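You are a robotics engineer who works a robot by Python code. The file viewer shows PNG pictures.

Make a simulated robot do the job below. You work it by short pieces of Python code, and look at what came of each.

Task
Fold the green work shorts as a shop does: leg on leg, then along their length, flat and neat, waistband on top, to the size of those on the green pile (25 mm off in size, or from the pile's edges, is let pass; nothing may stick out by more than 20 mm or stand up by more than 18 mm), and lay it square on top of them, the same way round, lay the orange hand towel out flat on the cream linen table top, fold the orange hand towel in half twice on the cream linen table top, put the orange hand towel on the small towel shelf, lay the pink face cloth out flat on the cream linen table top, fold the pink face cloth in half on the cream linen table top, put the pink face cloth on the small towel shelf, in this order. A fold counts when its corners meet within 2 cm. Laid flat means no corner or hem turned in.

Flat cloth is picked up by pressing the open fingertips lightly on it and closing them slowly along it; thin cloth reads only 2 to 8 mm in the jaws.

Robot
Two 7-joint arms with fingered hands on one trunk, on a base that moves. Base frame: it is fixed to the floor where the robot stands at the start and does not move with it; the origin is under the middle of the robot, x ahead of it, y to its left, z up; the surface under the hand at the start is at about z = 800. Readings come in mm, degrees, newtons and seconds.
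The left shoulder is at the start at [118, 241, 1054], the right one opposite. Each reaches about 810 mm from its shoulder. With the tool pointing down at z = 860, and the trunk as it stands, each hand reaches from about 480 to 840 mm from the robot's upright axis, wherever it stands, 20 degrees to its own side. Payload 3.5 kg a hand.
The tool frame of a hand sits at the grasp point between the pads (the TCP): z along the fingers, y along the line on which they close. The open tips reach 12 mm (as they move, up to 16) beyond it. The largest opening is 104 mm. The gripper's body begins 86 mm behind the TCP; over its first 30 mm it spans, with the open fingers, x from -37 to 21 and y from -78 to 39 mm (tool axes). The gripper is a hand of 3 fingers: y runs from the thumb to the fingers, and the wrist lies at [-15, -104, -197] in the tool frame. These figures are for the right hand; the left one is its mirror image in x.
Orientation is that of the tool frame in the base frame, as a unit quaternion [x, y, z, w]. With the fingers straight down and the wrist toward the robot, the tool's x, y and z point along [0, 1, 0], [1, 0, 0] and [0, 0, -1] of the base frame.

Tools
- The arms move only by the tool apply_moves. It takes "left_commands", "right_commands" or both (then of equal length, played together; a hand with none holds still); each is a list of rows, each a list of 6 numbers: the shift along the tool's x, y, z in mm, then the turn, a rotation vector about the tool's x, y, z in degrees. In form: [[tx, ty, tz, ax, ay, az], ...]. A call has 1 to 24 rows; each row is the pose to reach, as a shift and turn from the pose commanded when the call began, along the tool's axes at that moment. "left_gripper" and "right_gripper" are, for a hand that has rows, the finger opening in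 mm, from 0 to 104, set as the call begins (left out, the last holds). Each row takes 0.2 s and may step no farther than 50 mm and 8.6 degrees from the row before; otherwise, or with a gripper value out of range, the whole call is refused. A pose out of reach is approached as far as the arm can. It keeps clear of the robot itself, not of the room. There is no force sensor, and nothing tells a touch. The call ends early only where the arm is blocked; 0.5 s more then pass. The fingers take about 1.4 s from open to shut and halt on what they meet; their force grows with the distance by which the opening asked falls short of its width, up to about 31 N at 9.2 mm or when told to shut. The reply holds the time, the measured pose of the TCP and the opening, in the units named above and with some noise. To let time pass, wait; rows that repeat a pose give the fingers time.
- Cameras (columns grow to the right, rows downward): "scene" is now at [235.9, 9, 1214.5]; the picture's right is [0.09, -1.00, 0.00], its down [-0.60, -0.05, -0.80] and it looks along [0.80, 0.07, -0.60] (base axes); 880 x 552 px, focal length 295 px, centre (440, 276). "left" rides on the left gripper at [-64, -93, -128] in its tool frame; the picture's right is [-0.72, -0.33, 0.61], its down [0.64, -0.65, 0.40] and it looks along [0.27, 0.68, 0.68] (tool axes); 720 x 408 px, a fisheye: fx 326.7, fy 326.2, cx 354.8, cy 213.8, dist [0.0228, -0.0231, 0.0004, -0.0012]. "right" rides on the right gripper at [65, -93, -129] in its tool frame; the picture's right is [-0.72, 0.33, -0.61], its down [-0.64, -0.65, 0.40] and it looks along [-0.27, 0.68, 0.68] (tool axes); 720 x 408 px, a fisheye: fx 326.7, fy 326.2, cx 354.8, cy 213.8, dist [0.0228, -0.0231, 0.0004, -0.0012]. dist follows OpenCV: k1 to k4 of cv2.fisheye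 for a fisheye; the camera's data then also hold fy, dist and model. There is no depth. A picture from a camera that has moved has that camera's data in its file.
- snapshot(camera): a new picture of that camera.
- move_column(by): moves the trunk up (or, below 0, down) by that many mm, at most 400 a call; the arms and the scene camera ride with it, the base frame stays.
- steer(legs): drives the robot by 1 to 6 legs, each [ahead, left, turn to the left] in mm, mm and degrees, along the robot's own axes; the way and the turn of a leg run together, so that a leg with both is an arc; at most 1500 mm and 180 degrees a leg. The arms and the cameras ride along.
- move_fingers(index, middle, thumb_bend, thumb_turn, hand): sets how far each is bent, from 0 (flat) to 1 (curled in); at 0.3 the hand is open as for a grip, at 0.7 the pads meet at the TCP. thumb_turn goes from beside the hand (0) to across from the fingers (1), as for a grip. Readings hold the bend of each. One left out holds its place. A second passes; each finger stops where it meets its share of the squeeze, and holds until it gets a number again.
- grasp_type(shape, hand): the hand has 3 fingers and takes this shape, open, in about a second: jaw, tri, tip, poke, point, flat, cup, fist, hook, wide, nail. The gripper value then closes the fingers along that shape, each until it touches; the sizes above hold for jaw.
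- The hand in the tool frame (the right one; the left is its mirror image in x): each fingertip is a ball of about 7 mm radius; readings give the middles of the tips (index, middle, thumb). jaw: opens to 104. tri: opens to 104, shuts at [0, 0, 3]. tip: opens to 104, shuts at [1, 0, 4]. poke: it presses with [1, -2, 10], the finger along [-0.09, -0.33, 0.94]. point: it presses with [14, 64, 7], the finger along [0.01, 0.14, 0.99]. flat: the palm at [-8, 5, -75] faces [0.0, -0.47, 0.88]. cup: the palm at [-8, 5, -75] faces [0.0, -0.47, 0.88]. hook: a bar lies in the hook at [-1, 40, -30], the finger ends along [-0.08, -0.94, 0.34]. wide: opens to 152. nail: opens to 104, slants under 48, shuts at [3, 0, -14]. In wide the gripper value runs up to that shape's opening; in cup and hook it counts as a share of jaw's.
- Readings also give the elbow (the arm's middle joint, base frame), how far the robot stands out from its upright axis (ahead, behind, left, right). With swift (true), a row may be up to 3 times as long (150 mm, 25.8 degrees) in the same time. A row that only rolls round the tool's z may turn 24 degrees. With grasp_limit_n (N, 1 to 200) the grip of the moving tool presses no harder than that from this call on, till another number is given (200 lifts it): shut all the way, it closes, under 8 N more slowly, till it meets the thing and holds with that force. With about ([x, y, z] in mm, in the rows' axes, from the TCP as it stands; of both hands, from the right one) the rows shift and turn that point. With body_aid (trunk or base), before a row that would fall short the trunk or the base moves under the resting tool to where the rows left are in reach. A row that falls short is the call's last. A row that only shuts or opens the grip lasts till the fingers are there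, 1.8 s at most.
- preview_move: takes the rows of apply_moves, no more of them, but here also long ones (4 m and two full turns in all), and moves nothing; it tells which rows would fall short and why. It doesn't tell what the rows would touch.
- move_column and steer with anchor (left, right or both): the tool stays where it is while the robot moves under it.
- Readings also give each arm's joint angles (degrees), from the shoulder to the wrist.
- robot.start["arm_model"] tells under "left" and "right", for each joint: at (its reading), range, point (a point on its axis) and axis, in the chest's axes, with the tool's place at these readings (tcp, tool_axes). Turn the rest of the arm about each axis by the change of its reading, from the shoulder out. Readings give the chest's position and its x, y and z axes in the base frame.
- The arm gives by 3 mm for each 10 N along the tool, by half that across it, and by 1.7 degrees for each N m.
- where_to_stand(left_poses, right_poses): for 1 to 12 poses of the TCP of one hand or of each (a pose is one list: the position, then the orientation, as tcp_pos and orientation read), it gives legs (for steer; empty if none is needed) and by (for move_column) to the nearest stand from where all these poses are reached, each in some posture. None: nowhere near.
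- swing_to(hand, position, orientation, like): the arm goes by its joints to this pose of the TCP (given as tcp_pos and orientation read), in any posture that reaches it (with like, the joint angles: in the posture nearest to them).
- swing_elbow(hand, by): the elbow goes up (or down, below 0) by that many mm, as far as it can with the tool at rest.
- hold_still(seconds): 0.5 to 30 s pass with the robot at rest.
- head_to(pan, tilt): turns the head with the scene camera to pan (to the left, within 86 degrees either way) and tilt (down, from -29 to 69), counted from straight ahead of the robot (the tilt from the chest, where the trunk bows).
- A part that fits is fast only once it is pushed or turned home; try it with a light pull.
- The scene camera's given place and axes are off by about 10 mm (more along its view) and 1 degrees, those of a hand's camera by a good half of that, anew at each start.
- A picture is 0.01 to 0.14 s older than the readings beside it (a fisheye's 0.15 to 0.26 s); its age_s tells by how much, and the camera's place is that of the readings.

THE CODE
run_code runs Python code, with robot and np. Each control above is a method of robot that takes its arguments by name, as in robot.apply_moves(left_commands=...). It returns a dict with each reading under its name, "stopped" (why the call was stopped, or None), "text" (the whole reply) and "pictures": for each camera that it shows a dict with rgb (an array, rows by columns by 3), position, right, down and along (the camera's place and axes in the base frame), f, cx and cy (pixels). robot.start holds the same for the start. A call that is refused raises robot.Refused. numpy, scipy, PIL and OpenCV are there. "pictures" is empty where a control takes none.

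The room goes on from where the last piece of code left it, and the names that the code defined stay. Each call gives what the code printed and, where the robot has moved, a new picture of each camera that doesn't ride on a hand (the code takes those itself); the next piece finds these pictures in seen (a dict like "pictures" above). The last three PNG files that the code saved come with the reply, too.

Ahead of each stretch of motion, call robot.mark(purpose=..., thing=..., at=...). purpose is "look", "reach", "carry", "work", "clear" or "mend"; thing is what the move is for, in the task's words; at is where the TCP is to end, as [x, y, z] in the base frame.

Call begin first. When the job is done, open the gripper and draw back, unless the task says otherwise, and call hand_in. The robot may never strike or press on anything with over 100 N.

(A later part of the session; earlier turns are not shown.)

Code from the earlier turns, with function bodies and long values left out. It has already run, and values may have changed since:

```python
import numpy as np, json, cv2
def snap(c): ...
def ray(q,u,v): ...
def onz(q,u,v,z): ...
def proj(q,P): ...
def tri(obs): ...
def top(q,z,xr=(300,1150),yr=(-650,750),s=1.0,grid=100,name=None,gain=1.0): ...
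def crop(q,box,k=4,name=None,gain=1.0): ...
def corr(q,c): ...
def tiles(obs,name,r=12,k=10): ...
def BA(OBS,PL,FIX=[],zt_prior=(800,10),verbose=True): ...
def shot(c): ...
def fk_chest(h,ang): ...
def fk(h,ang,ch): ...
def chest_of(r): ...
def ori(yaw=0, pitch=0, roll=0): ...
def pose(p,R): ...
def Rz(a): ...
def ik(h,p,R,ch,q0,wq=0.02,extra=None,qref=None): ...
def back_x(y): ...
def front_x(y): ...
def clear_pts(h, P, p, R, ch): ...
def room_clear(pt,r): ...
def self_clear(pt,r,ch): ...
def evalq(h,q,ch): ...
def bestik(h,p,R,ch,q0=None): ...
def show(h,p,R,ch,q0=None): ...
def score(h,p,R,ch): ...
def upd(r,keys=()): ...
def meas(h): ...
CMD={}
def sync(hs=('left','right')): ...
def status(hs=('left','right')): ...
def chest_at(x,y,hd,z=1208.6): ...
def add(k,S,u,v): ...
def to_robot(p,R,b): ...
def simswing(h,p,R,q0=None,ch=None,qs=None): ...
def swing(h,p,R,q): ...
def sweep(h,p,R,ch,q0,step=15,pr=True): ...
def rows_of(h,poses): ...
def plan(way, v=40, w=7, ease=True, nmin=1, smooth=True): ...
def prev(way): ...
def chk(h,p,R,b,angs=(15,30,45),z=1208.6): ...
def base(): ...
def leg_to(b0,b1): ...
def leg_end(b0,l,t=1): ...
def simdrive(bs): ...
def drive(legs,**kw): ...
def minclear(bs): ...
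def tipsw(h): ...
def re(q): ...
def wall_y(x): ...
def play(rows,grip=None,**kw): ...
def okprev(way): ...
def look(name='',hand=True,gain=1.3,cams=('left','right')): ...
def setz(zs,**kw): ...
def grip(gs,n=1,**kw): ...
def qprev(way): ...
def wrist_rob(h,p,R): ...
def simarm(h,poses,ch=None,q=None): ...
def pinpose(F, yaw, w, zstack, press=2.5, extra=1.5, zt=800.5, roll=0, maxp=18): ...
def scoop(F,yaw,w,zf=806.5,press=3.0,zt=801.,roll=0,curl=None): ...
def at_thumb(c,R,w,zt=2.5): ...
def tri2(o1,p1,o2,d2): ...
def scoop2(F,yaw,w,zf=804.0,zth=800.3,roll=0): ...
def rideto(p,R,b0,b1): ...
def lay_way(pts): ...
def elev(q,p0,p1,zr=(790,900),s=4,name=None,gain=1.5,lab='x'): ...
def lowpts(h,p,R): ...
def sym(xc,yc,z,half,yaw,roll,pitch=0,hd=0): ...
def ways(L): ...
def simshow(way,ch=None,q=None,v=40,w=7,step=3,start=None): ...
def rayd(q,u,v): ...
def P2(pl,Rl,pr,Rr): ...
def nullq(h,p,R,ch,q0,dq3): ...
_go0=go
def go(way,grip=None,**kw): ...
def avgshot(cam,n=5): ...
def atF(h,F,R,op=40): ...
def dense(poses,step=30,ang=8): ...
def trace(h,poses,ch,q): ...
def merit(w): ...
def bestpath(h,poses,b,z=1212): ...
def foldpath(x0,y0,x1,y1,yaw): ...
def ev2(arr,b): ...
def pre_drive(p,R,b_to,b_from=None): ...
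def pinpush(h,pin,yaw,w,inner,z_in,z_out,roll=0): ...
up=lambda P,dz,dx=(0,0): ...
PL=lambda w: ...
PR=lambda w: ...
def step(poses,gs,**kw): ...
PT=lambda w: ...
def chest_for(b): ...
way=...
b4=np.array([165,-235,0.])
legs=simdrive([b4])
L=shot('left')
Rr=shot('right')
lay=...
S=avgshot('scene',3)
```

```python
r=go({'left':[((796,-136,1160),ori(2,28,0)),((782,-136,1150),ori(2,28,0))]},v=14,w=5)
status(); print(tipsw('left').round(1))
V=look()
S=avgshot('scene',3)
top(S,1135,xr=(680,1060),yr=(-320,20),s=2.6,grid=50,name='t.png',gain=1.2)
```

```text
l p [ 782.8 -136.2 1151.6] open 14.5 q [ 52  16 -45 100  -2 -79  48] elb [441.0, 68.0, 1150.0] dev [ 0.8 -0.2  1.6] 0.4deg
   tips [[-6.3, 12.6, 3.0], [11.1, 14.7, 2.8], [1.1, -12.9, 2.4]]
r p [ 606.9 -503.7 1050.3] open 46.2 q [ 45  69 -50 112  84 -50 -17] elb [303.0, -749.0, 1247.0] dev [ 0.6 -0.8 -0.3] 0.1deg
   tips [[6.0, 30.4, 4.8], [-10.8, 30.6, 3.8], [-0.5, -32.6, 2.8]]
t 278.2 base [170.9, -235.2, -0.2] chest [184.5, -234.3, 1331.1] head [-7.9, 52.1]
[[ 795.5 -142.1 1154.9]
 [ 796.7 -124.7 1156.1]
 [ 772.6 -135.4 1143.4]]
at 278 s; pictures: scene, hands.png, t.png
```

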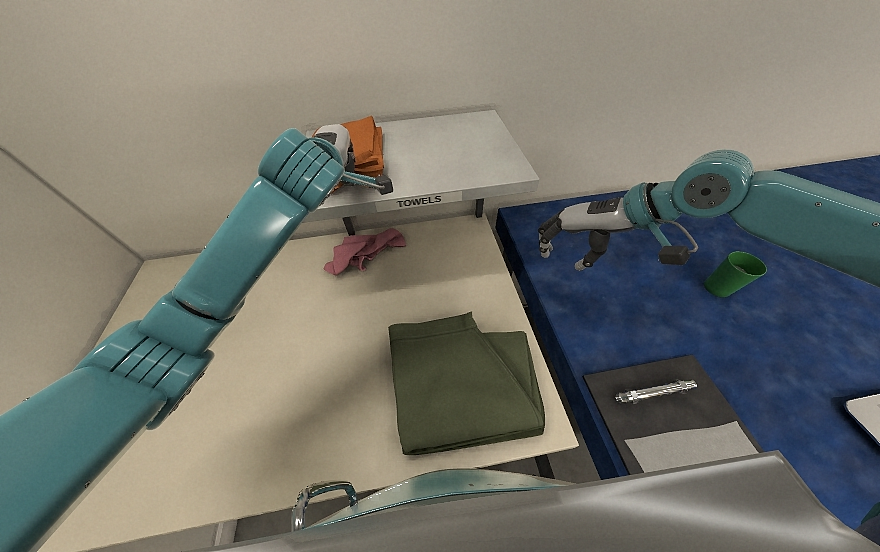

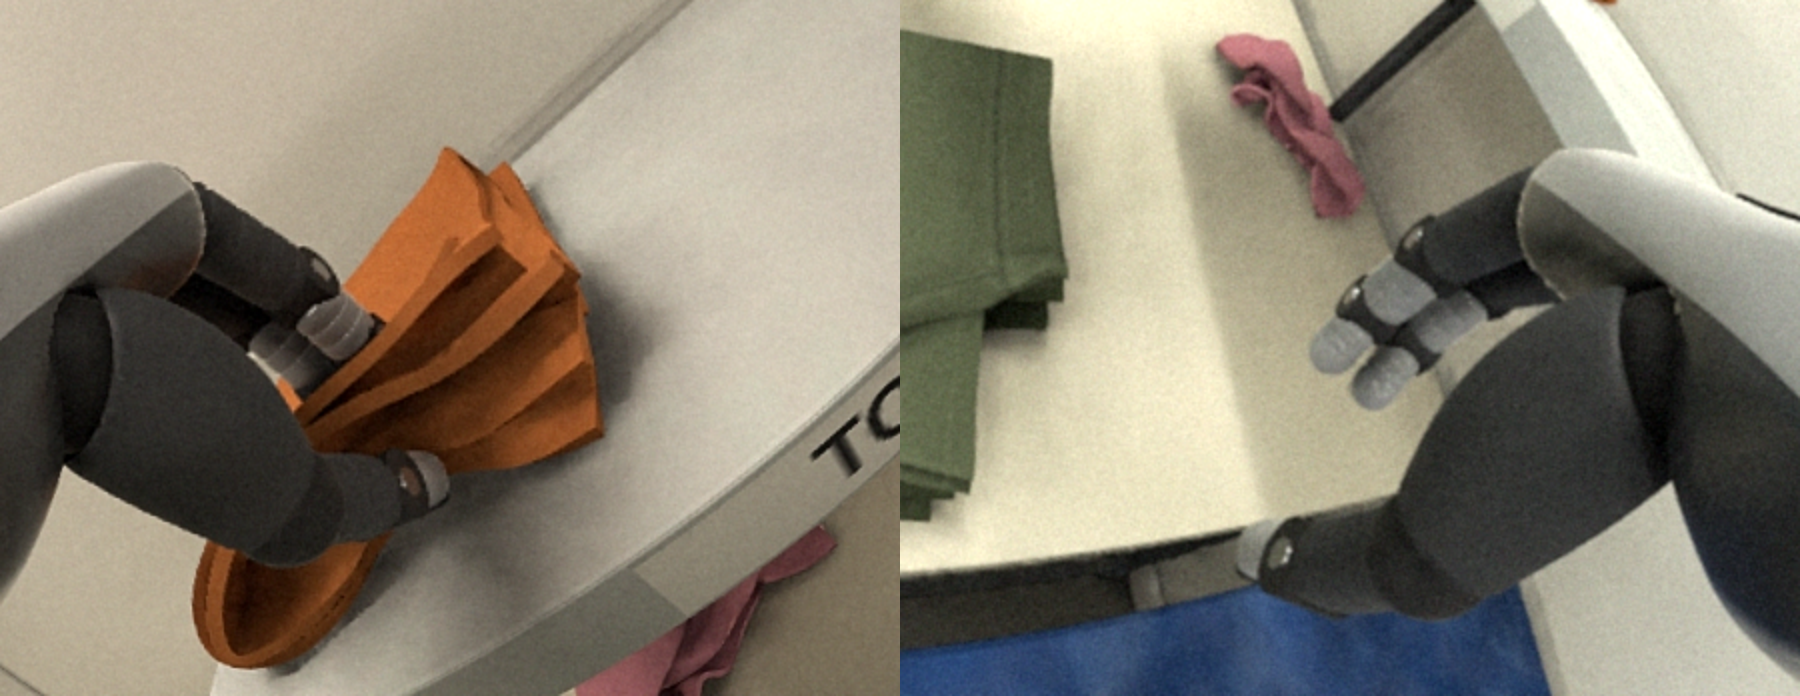

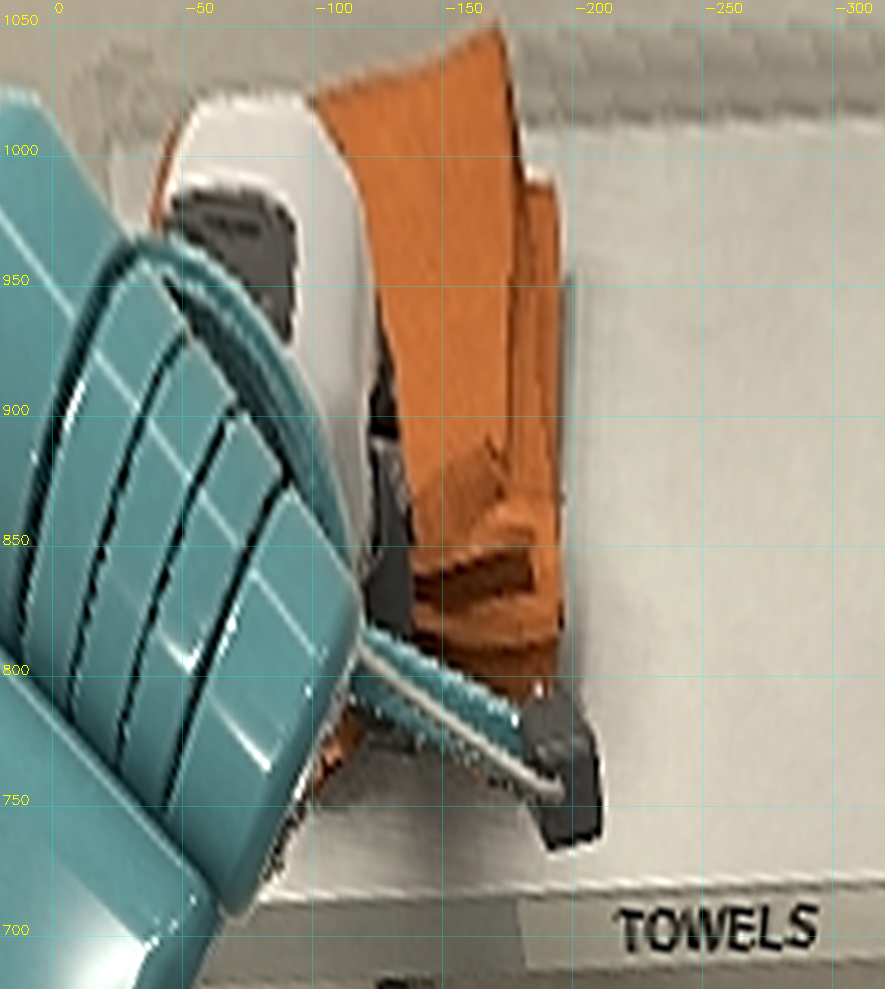

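```python
status()
V=look()
from PIL import Image
for k in V: print(k, V[k]['rgb'].shape, np.round(V[k]['position'],1))
Image.fromarray(V['scene']['rgb']).save('scene.png')
Image.fromarray(V['left']['rgb']).save('left.png')
import inspect
```

```text
l p [ 782.8 -136.2 1151.6] open 14.5 q [ 52  16 -45 100  -2 -79  48] elb [441.0, 68.0, 1150.0] dev [ 0.8 -0.2  1.6] 0.4deg
   tips [[-6.3, 12.6, 3.0], [11.1, 14.7, 2.8], [1.1, -12.9, 2.4]]
r p [ 606.9 -503.7 1050.3] open 46.2 q [ 45  69 -50 112  84 -50 -17] elb [303.0, -749.0, 1247.0] dev [ 0.6 -0.8 -0.3] 0.1deg
   tips [[6.0, 30.4, 4.8], [-10.8, 30.6, 3.8], [-0.5, -32.6, 2.8]]
t 278.2 base [170.9, -235.2, -0.2] chest [184.5, -234.3, 1331.1] head [-7.9, 52.1]
scene (552, 880, 3) [ 283.7 -244.7 1461.6]
left (408, 720, 3) [ 642.4 -209.1 1215.8]
right (408, 720, 3) [ 491.1 -536.3 1167.6]
at 278 s; pictures: hands.png, scene.png, left.png
```

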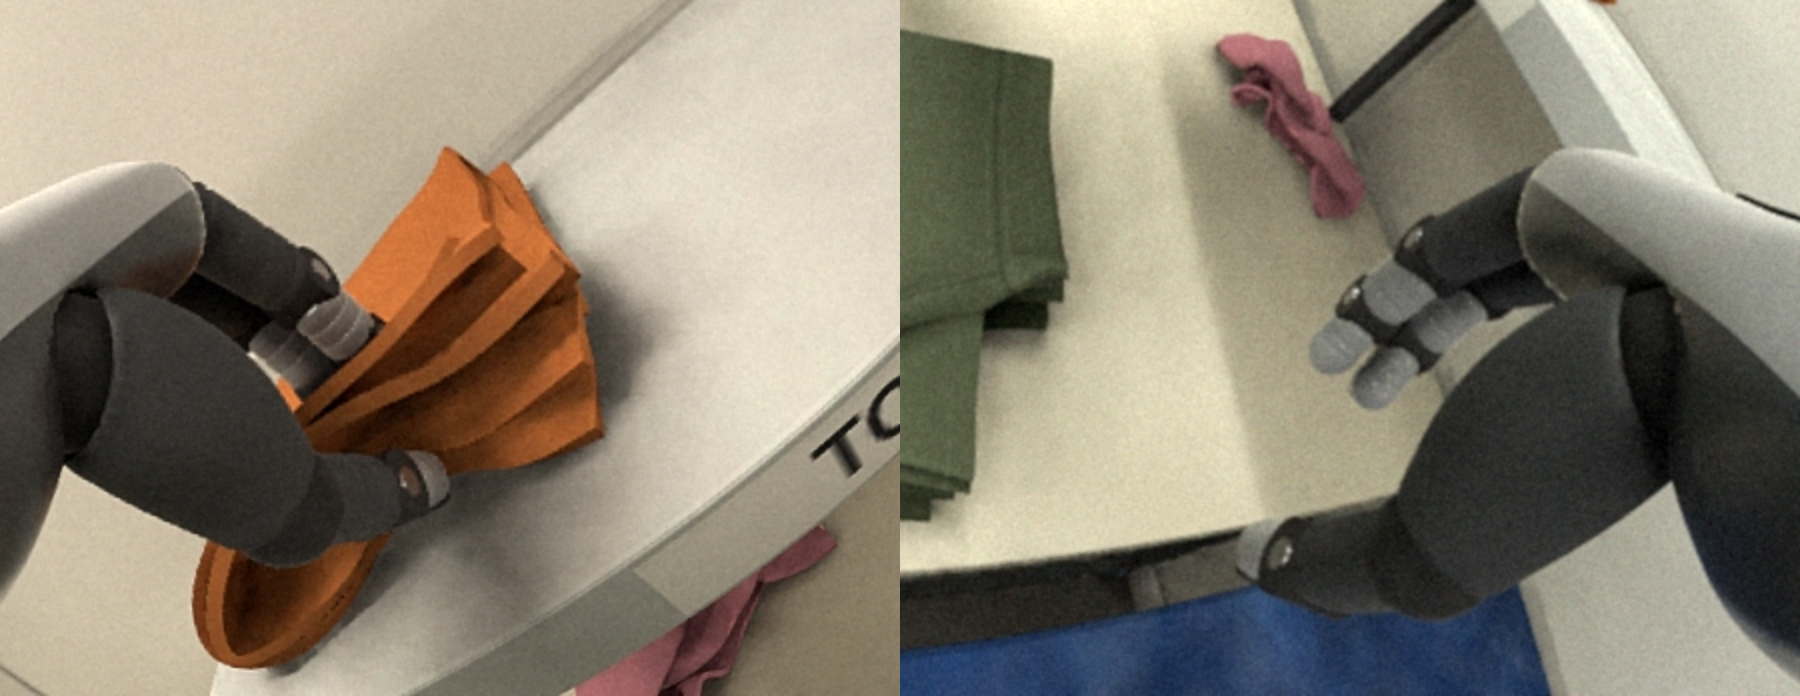

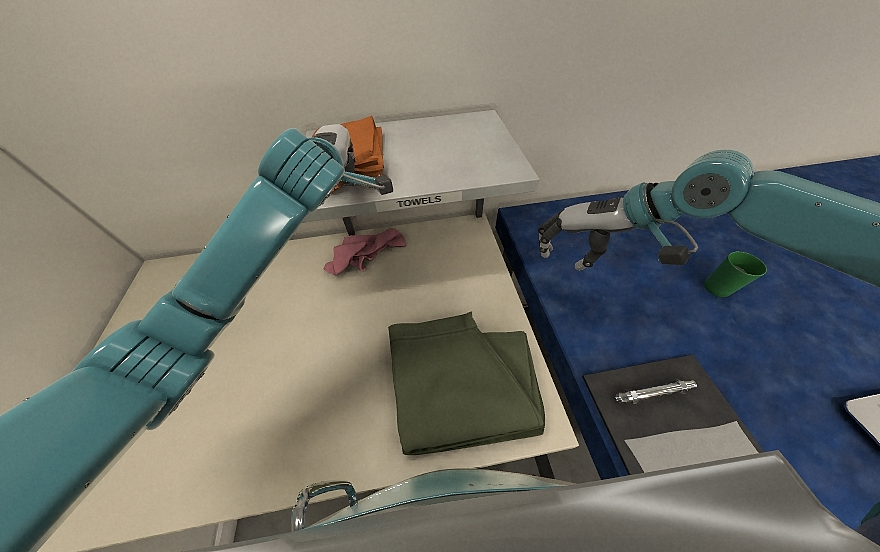

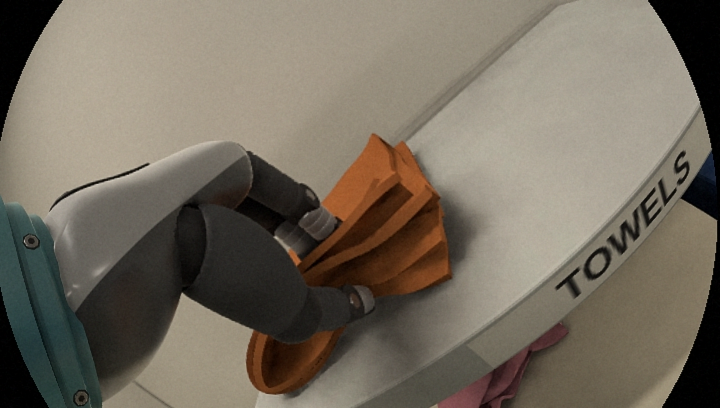

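```python
ql=avgshot('left',6); qs=avgshot('scene',6)
crop(ql,(230,110,490,408),4,'a.png',1.4)
crop(qs,(290,100,420,220),8,'b.png',1.3)
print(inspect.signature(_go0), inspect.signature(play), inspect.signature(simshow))
print(CMD['left'][0])
way={'left':[atF('left',(792,-133,1156),ori(2,20,0),36),atF('left',(745,-135,1155),ori(2,14,0),36)]}
print(way)
print(qprev(way))
```

```text
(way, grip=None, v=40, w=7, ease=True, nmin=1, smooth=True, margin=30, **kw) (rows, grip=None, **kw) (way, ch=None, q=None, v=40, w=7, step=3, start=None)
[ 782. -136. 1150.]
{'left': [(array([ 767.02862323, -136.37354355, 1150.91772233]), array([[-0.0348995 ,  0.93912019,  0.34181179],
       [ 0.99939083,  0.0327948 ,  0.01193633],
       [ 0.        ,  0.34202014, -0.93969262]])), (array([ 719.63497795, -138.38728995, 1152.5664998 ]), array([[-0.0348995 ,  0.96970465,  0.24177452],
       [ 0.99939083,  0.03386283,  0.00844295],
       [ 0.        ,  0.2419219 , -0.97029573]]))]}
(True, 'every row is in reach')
at 278 s; pictures: scene, a.png, b.png
```

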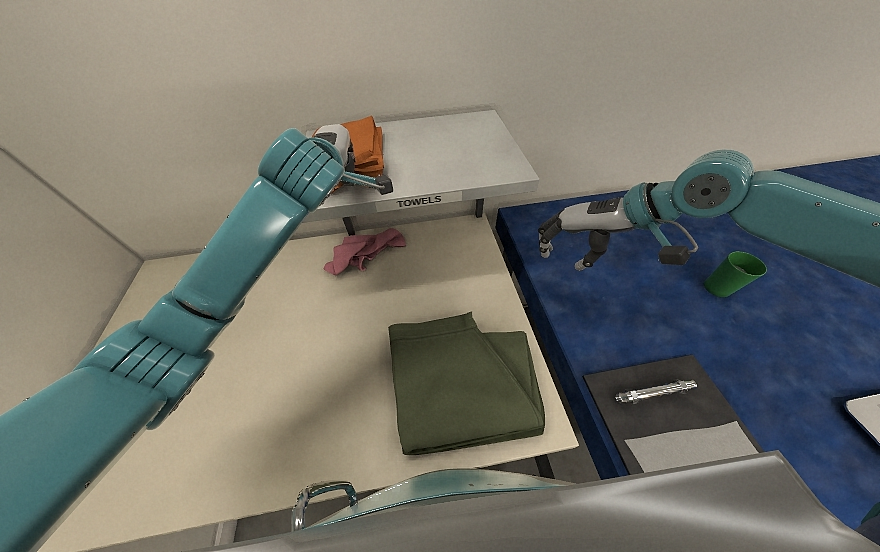

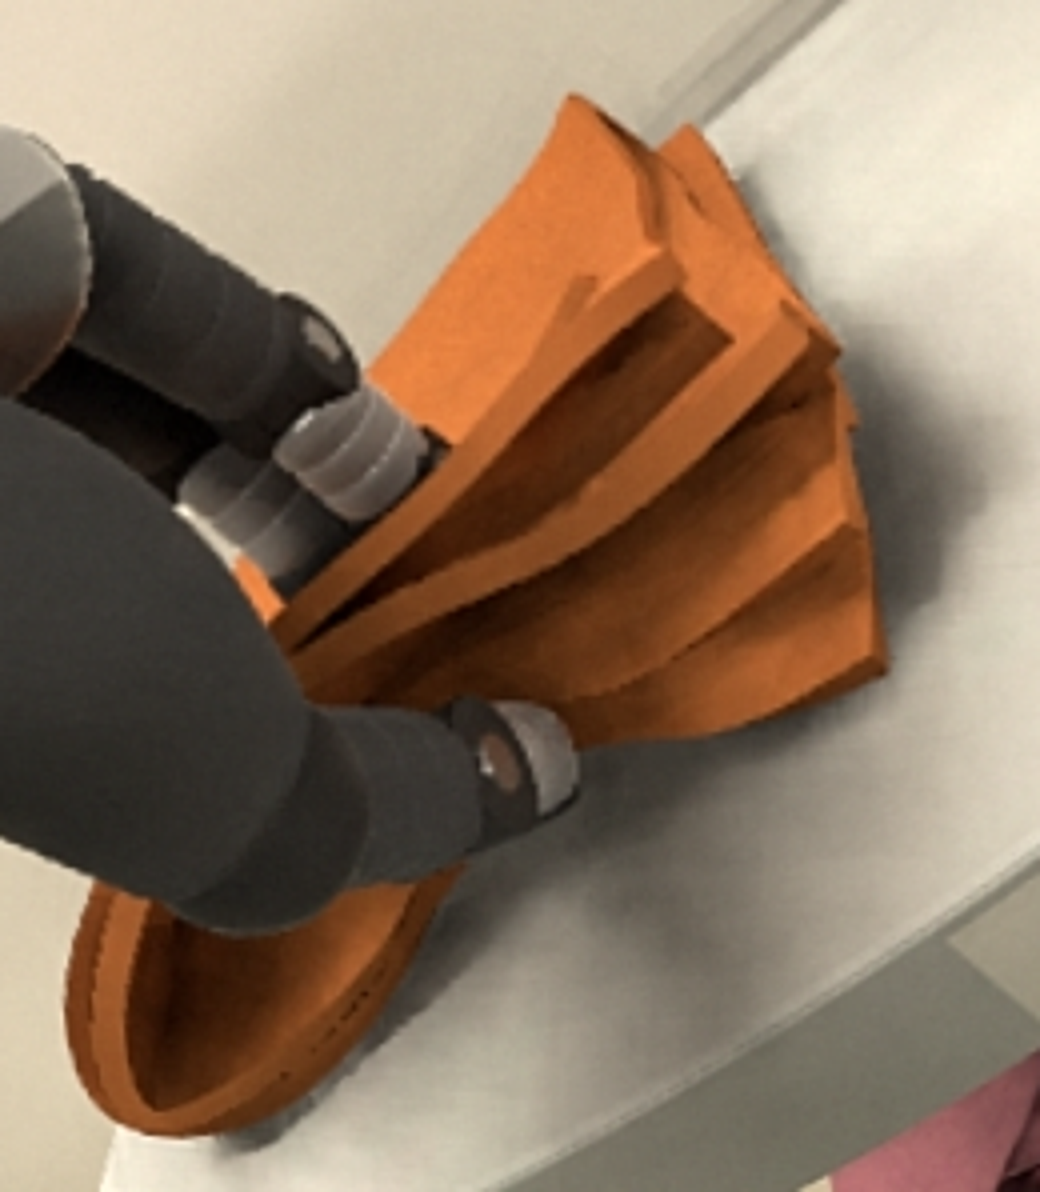

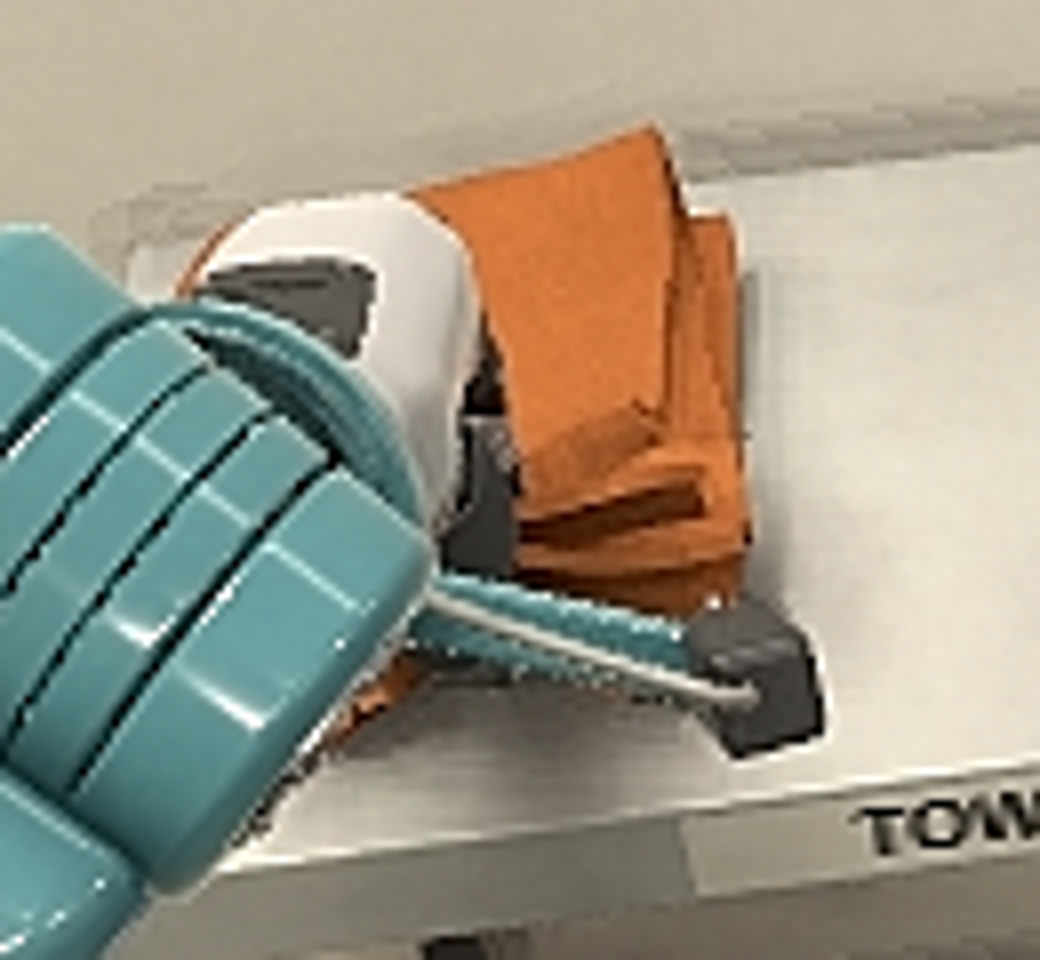

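```python
robot.mark(purpose='clear',thing='orange hand towel',at=[765,-136,1151])
r=go({'left':[atF('left',(791,-134,1157),ori(2,19,0),38)]},grip={'left':38},v=10,w=3,nmin=3)
status()
ql=avgshot('left',4); qs=avgshot('scene',4)
crop(ql,(230,110,490,408),4,'a.png',1.4)
crop(qs,(290,100,420,220),8,'b.png',1.3)
print(tipsw('left'))
```

```text
l p [ 765.6 -137.9 1152.1] open 41.0 q [ 54  14 -42  99   6 -88  44] elb [452.0, 59.0, 1162.0] dev [ 0.6 -0.5  0.1] 0.2deg
   tips [[-5.9, 28.1, 3.3], [10.6, 27.2, 4.0], [0.4, -28.0, 3.4]]
r p [ 606.9 -503.5 1050.3] open 46.2 q [ 45  69 -50 112  84 -50 -17] elb [303.0, -749.0, 1247.0] dev [ 0.6 -0.6 -0.3] 0.2deg
   tips [[6.0, 30.4, 4.8], [-10.8, 30.6, 3.8], [-0.5, -32.6, 2.8]]
t 279.6 base [170.9, -235.2, -0.2] chest [184.5, -234.2, 1331.1] head [-7.9, 52.1]
[[ 793.43521796 -142.88543017 1158.07127516]
 [ 792.26595781 -126.41481698 1157.12167953]
 [ 740.20822818 -138.33533504 1139.82040688]]
at 280 s; pictures: scene, a.png, b.png
```

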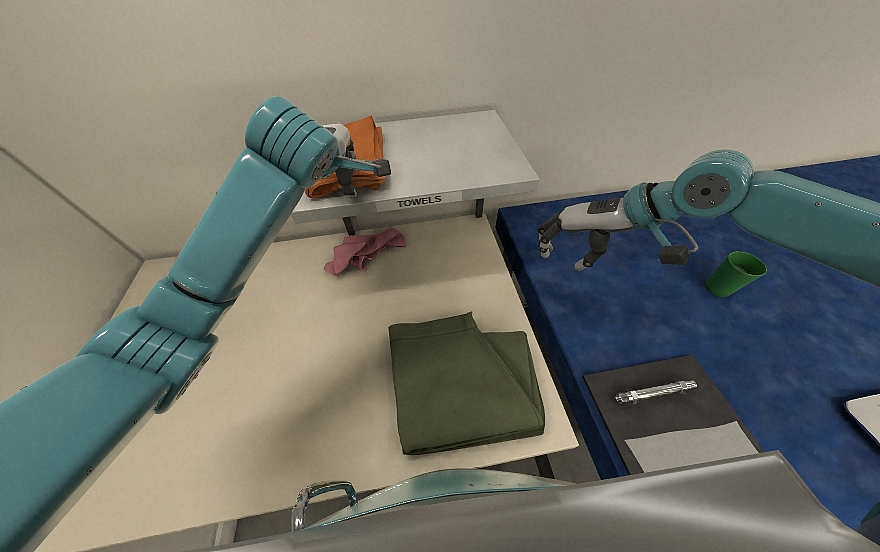

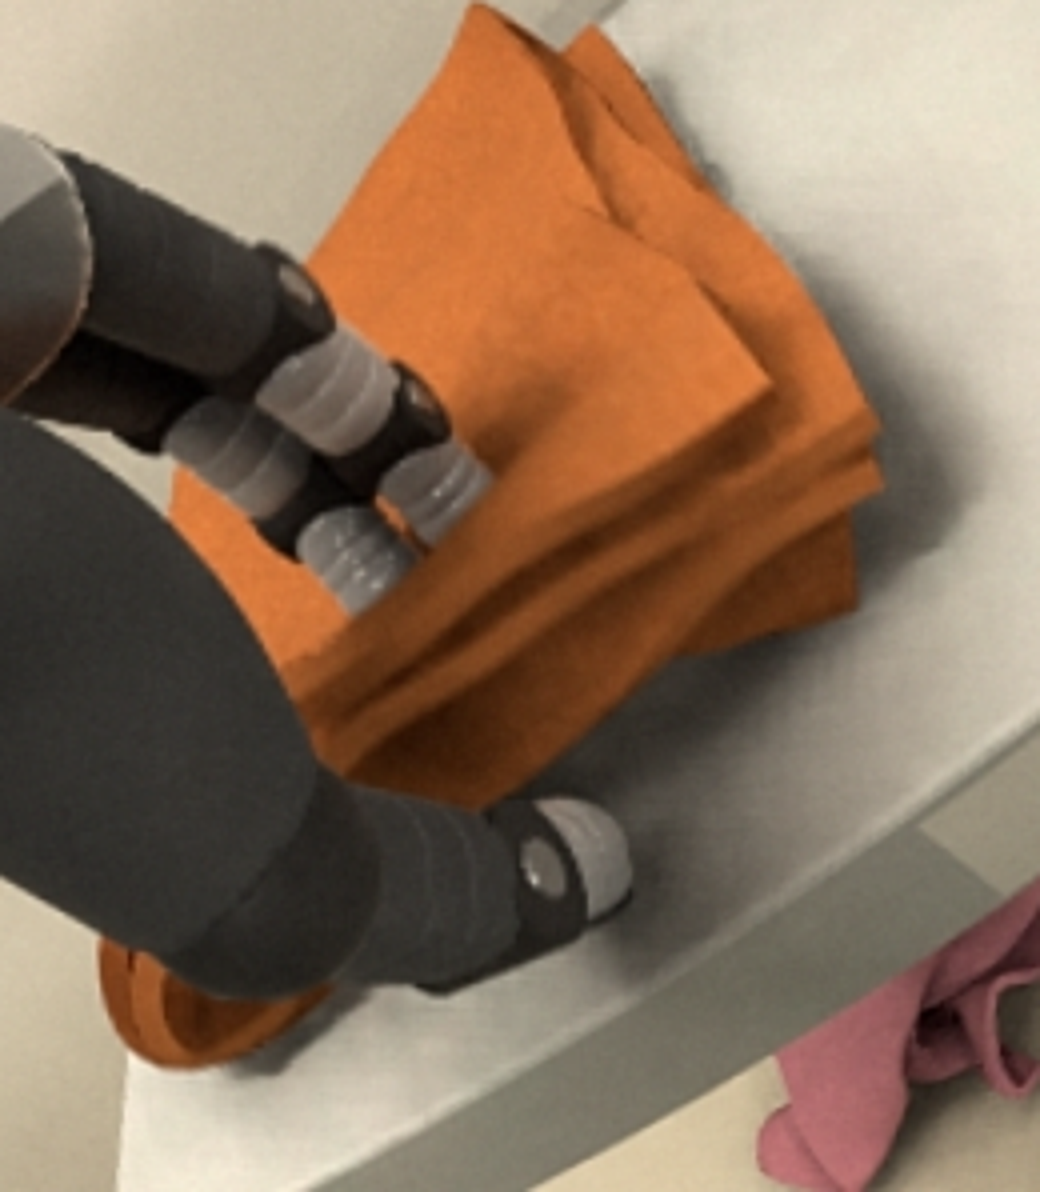

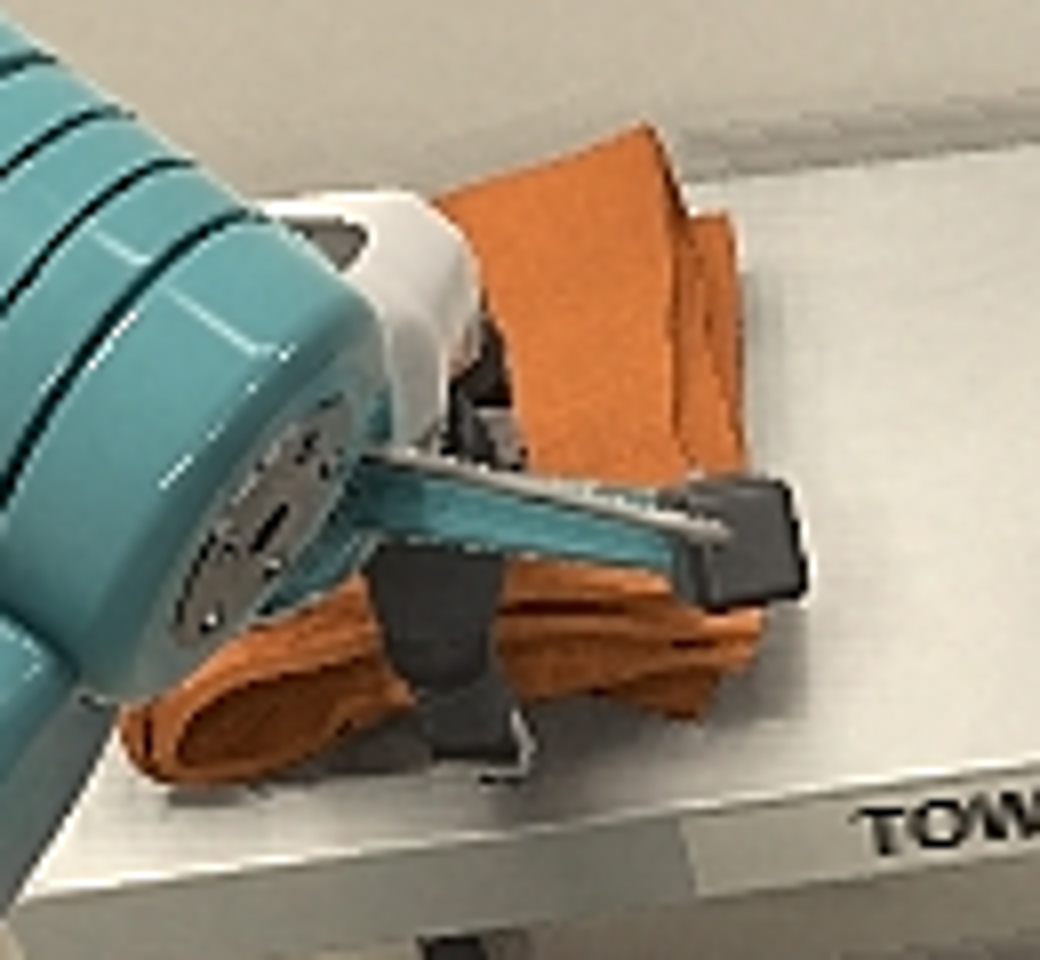

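```python
robot.mark(purpose='work',thing='orange hand towel',at=[738,-142,1151])
r=go({'left':[atF('left',(780,-136,1154),ori(2,15,0),41),atF('left',(763,-139,1152.5),ori(2,14,0),41)]},v=10,w=3,nmin=3)
status()
ql=avgshot('left',4); qs=avgshot('scene',4)
crop(ql,(230,90,490,388),4,'a.png',1.4)
crop(qs,(290,100,420,220),8,'b.png',1.3)
print(tipsw('left'))
```

```text
l p [ 735.8 -142.6 1150.3] open 39.0 q [ 54  13 -42 103   8 -95  44] elb [451.0, 56.0, 1159.0] dev [ 0.6 -0.1  0.8] 0.4deg
   tips [[-5.7, 25.3, 3.4], [10.6, 27.2, 4.0], [-0.2, -27.1, 2.2]]
r p [ 606.9 -503.5 1050.3] open 46.2 q [ 45  69 -50 112  84 -50 -17] elb [303.0, -749.0, 1247.0] dev [ 0.6 -0.6 -0.3] 0.2deg
   tips [[6.0, 30.4, 4.8], [-10.8, 30.6, 3.8], [-0.5, -32.6, 2.8]]
t 281.4 base [170.9, -235.2, -0.2] chest [184.5, -234.1, 1331.1] head [-7.9, 52.1]
[[ 761.3319678  -147.46468532 1153.23145989]
 [ 762.77697342 -131.10710908 1153.19073747]
 [ 710.10342359 -143.61835456 1141.47169809]]
at 281 s; pictures: scene, a.png, b.png
```

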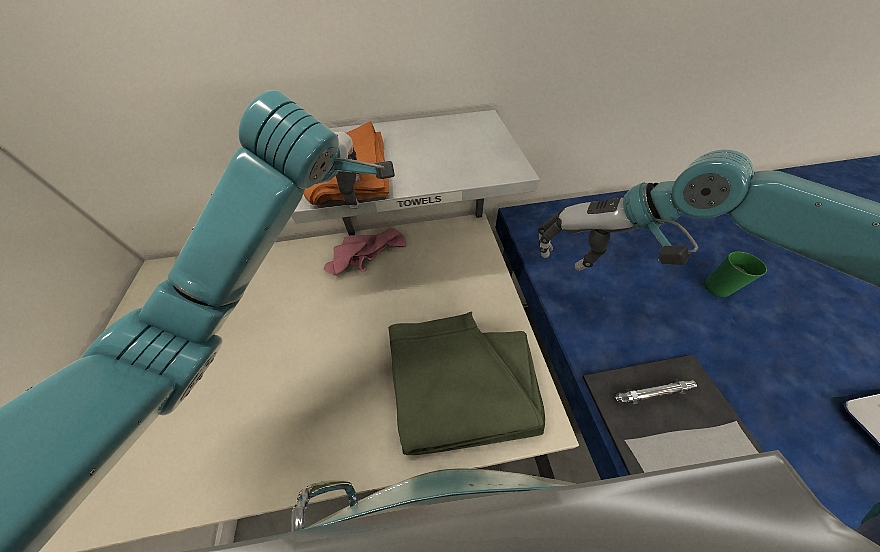

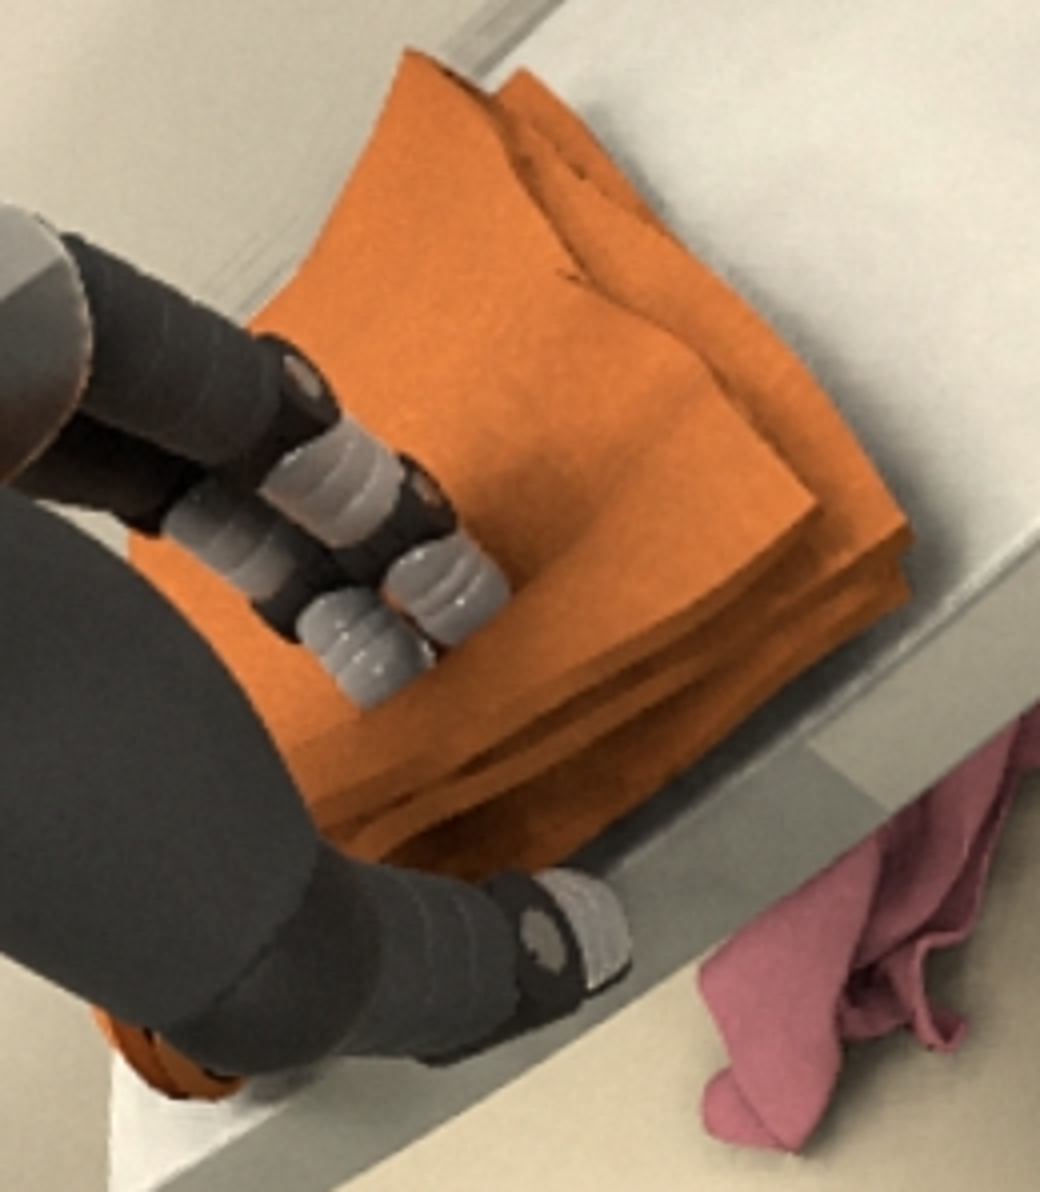

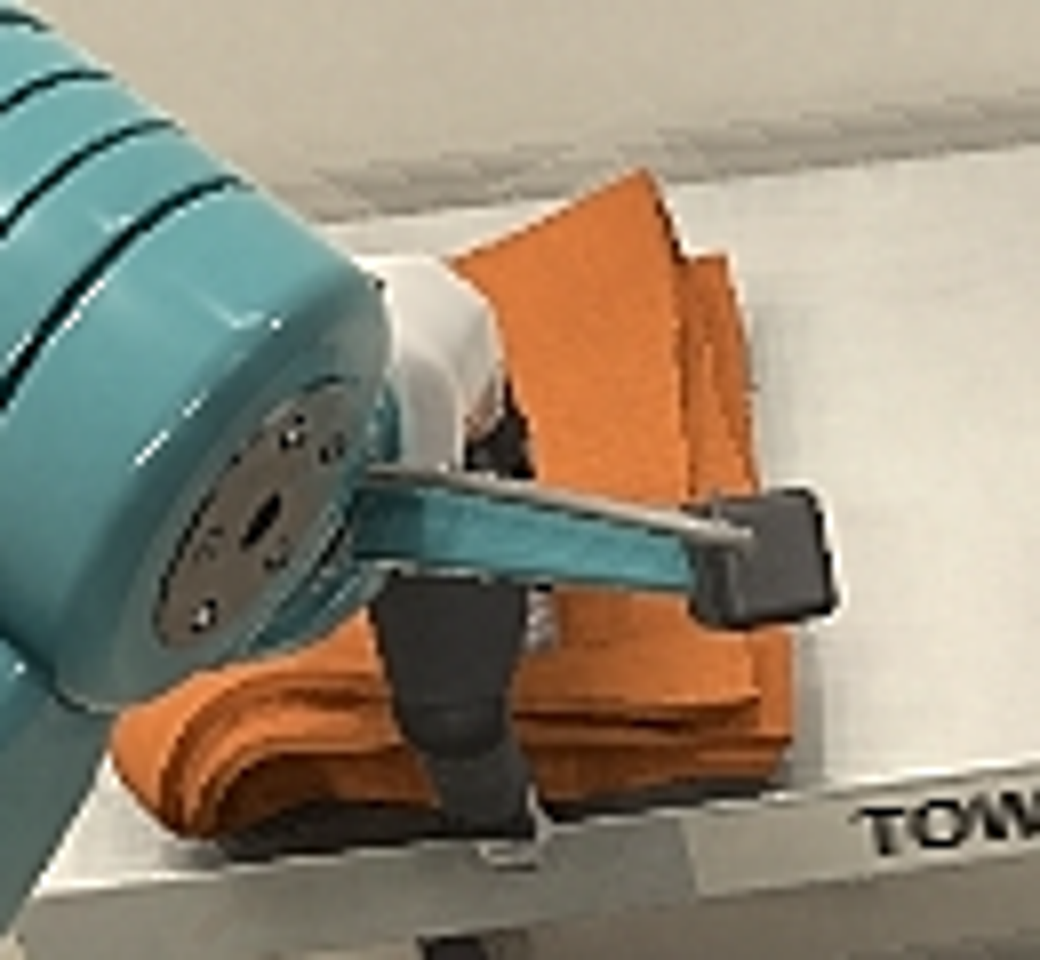

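```python
ql=avgshot('left',12); qs=avgshot('scene',12); qr=avgshot('right',8)
crop(ql,(320,180,480,330),7,'a.png',1.9)
crop(qs,(300,165,400,215),12,'b.png',1.7)
Image.fromarray(qr['rgb']).save('c.png')
```

```text
at 281 s; pictures: a.png, b.png, c.png
```

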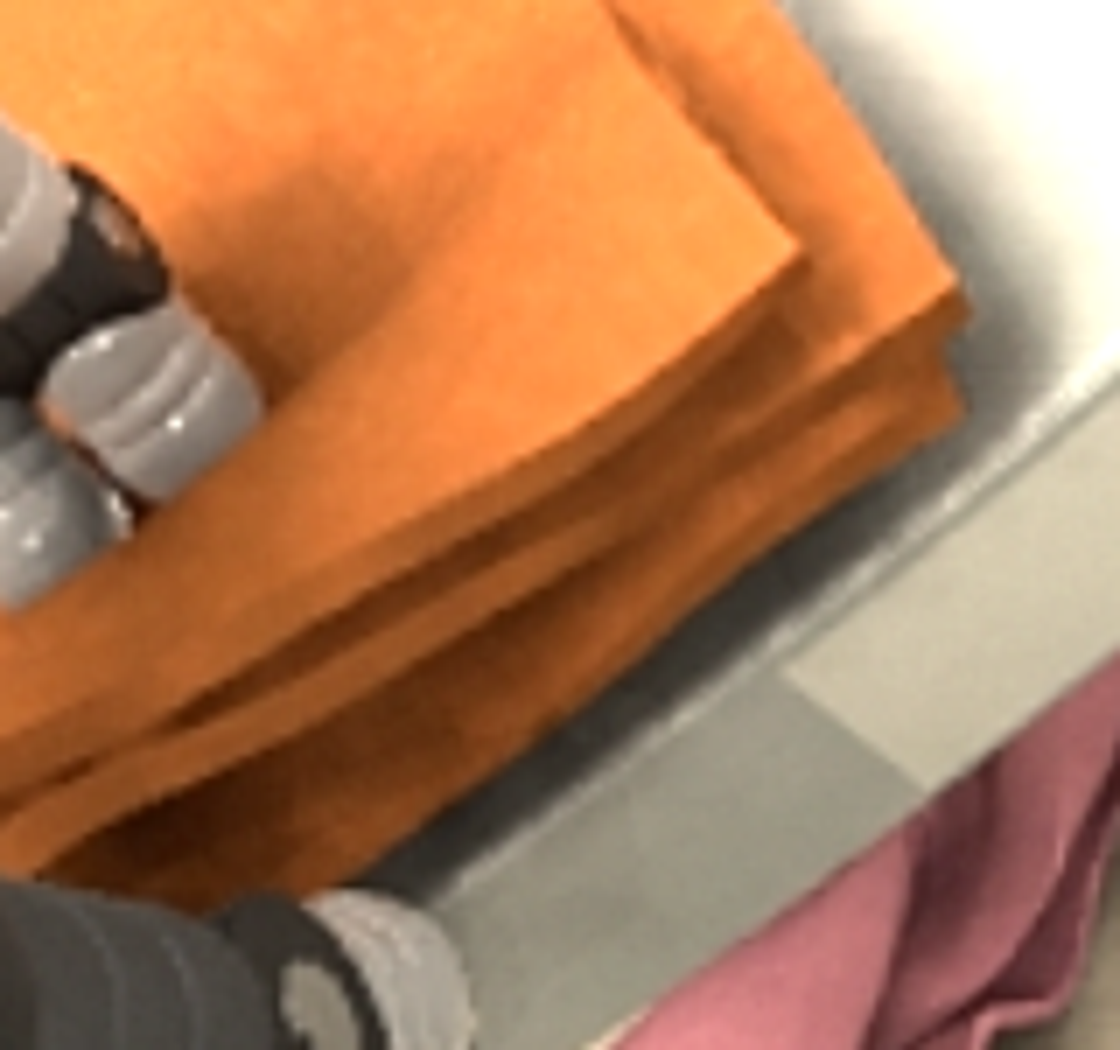

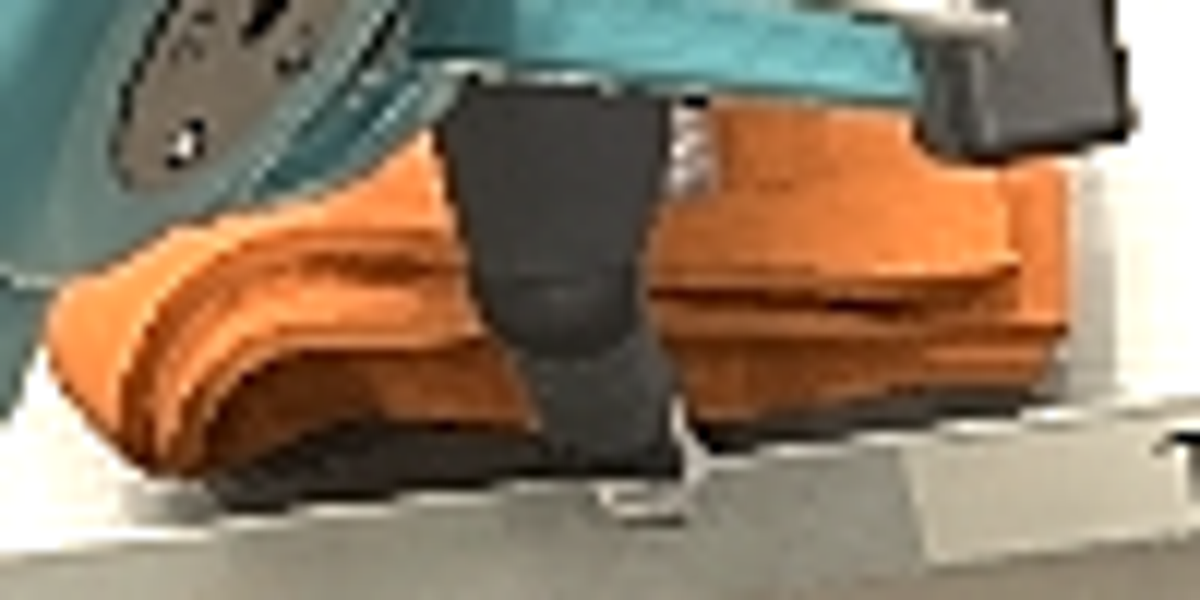

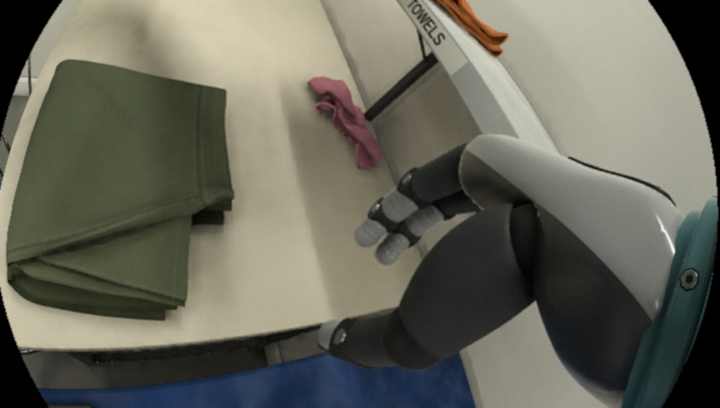

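```python
def cp(box,k,u,v): return (box[0]+u/k-0.5, box[1]+v/k-0.5)
bl=(320,180); bs=(300,165)
for nm,a,b in [('L1',(800,248),(1018,265)),('L3',(958,285),(1065,327)),('L4',(962,408),(1040,375))]:
    print(nm, tri([(ql,*cp(bl,7,*a)),(qs,*cp(bs,12,*b))]))
for z in (1129,1133,1137,1145):
    print(z,[np.round(onz(ql,*cp(bl,7,*a),z),0)[:2] for a in [(800,248),(958,285),(962,408),(560,725),(380,870)]])
print('edge',[np.round(onz(ql,*cp(bl,7,*a),1129),0)[:2] for a in [(1115,380),(780,655),(460,895)]],[np.round(onz(qs,*cp(bs,12,*a),1129),0)[:2] for a in [(1100,415),(400,500),(20,555)]])
print(ql['position'])
```

```text
L1 (array([ 720.43237421, -199.33497621, 1159.68474621]), [np.float64(0.9229889679875282), np.float64(0.9229889679875332)])
L3 (array([ 728.36464085, -203.65812064, 1142.40363639]), [np.float64(0.560846306549754), np.float64(0.5608463065498244)])
L4 (array([ 722.11805726, -199.13216167, 1139.24491317]), [np.float64(0.6915526464242655), np.float64(0.6915526464242671)])
1129 [array([ 758., -193.]), array([ 743., -202.]), array([ 732., -197.]), array([ 732., -158.]), array([ 731., -139.])]
1133 [array([ 753., -193.]), array([ 739., -202.]), array([ 728., -197.]), array([ 728., -160.]), array([ 727., -142.])]
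1137 [array([ 748., -194.]), array([ 734., -202.]), array([ 725., -198.]), array([ 724., -162.]), array([ 723., -145.])]
1145 [array([ 739., -196.]), array([ 726., -203.]), array([ 717., -199.]), array([ 716., -166.]), array([ 715., -150.])]
edge [array([ 725., -207.]), array([ 724., -176.]), array([ 723., -146.])] [array([ 725., -207.]), array([ 723., -104.]), array([720., -49.])]
[ 615.4465967  -214.98354403 1246.84772416]
at 281 s; pictures: none, as the robot has not moved
```

```python
crop(qr,(420,0,520,70),10,'c.png',1.7)
crop(qs,(345,110,405,200),12,'b.png',1.3)
crop(ql,(300,90,470,250),6,'a.png',1.4)
```

```text
at 281 s; pictures: c.png, b.png, a.png
```

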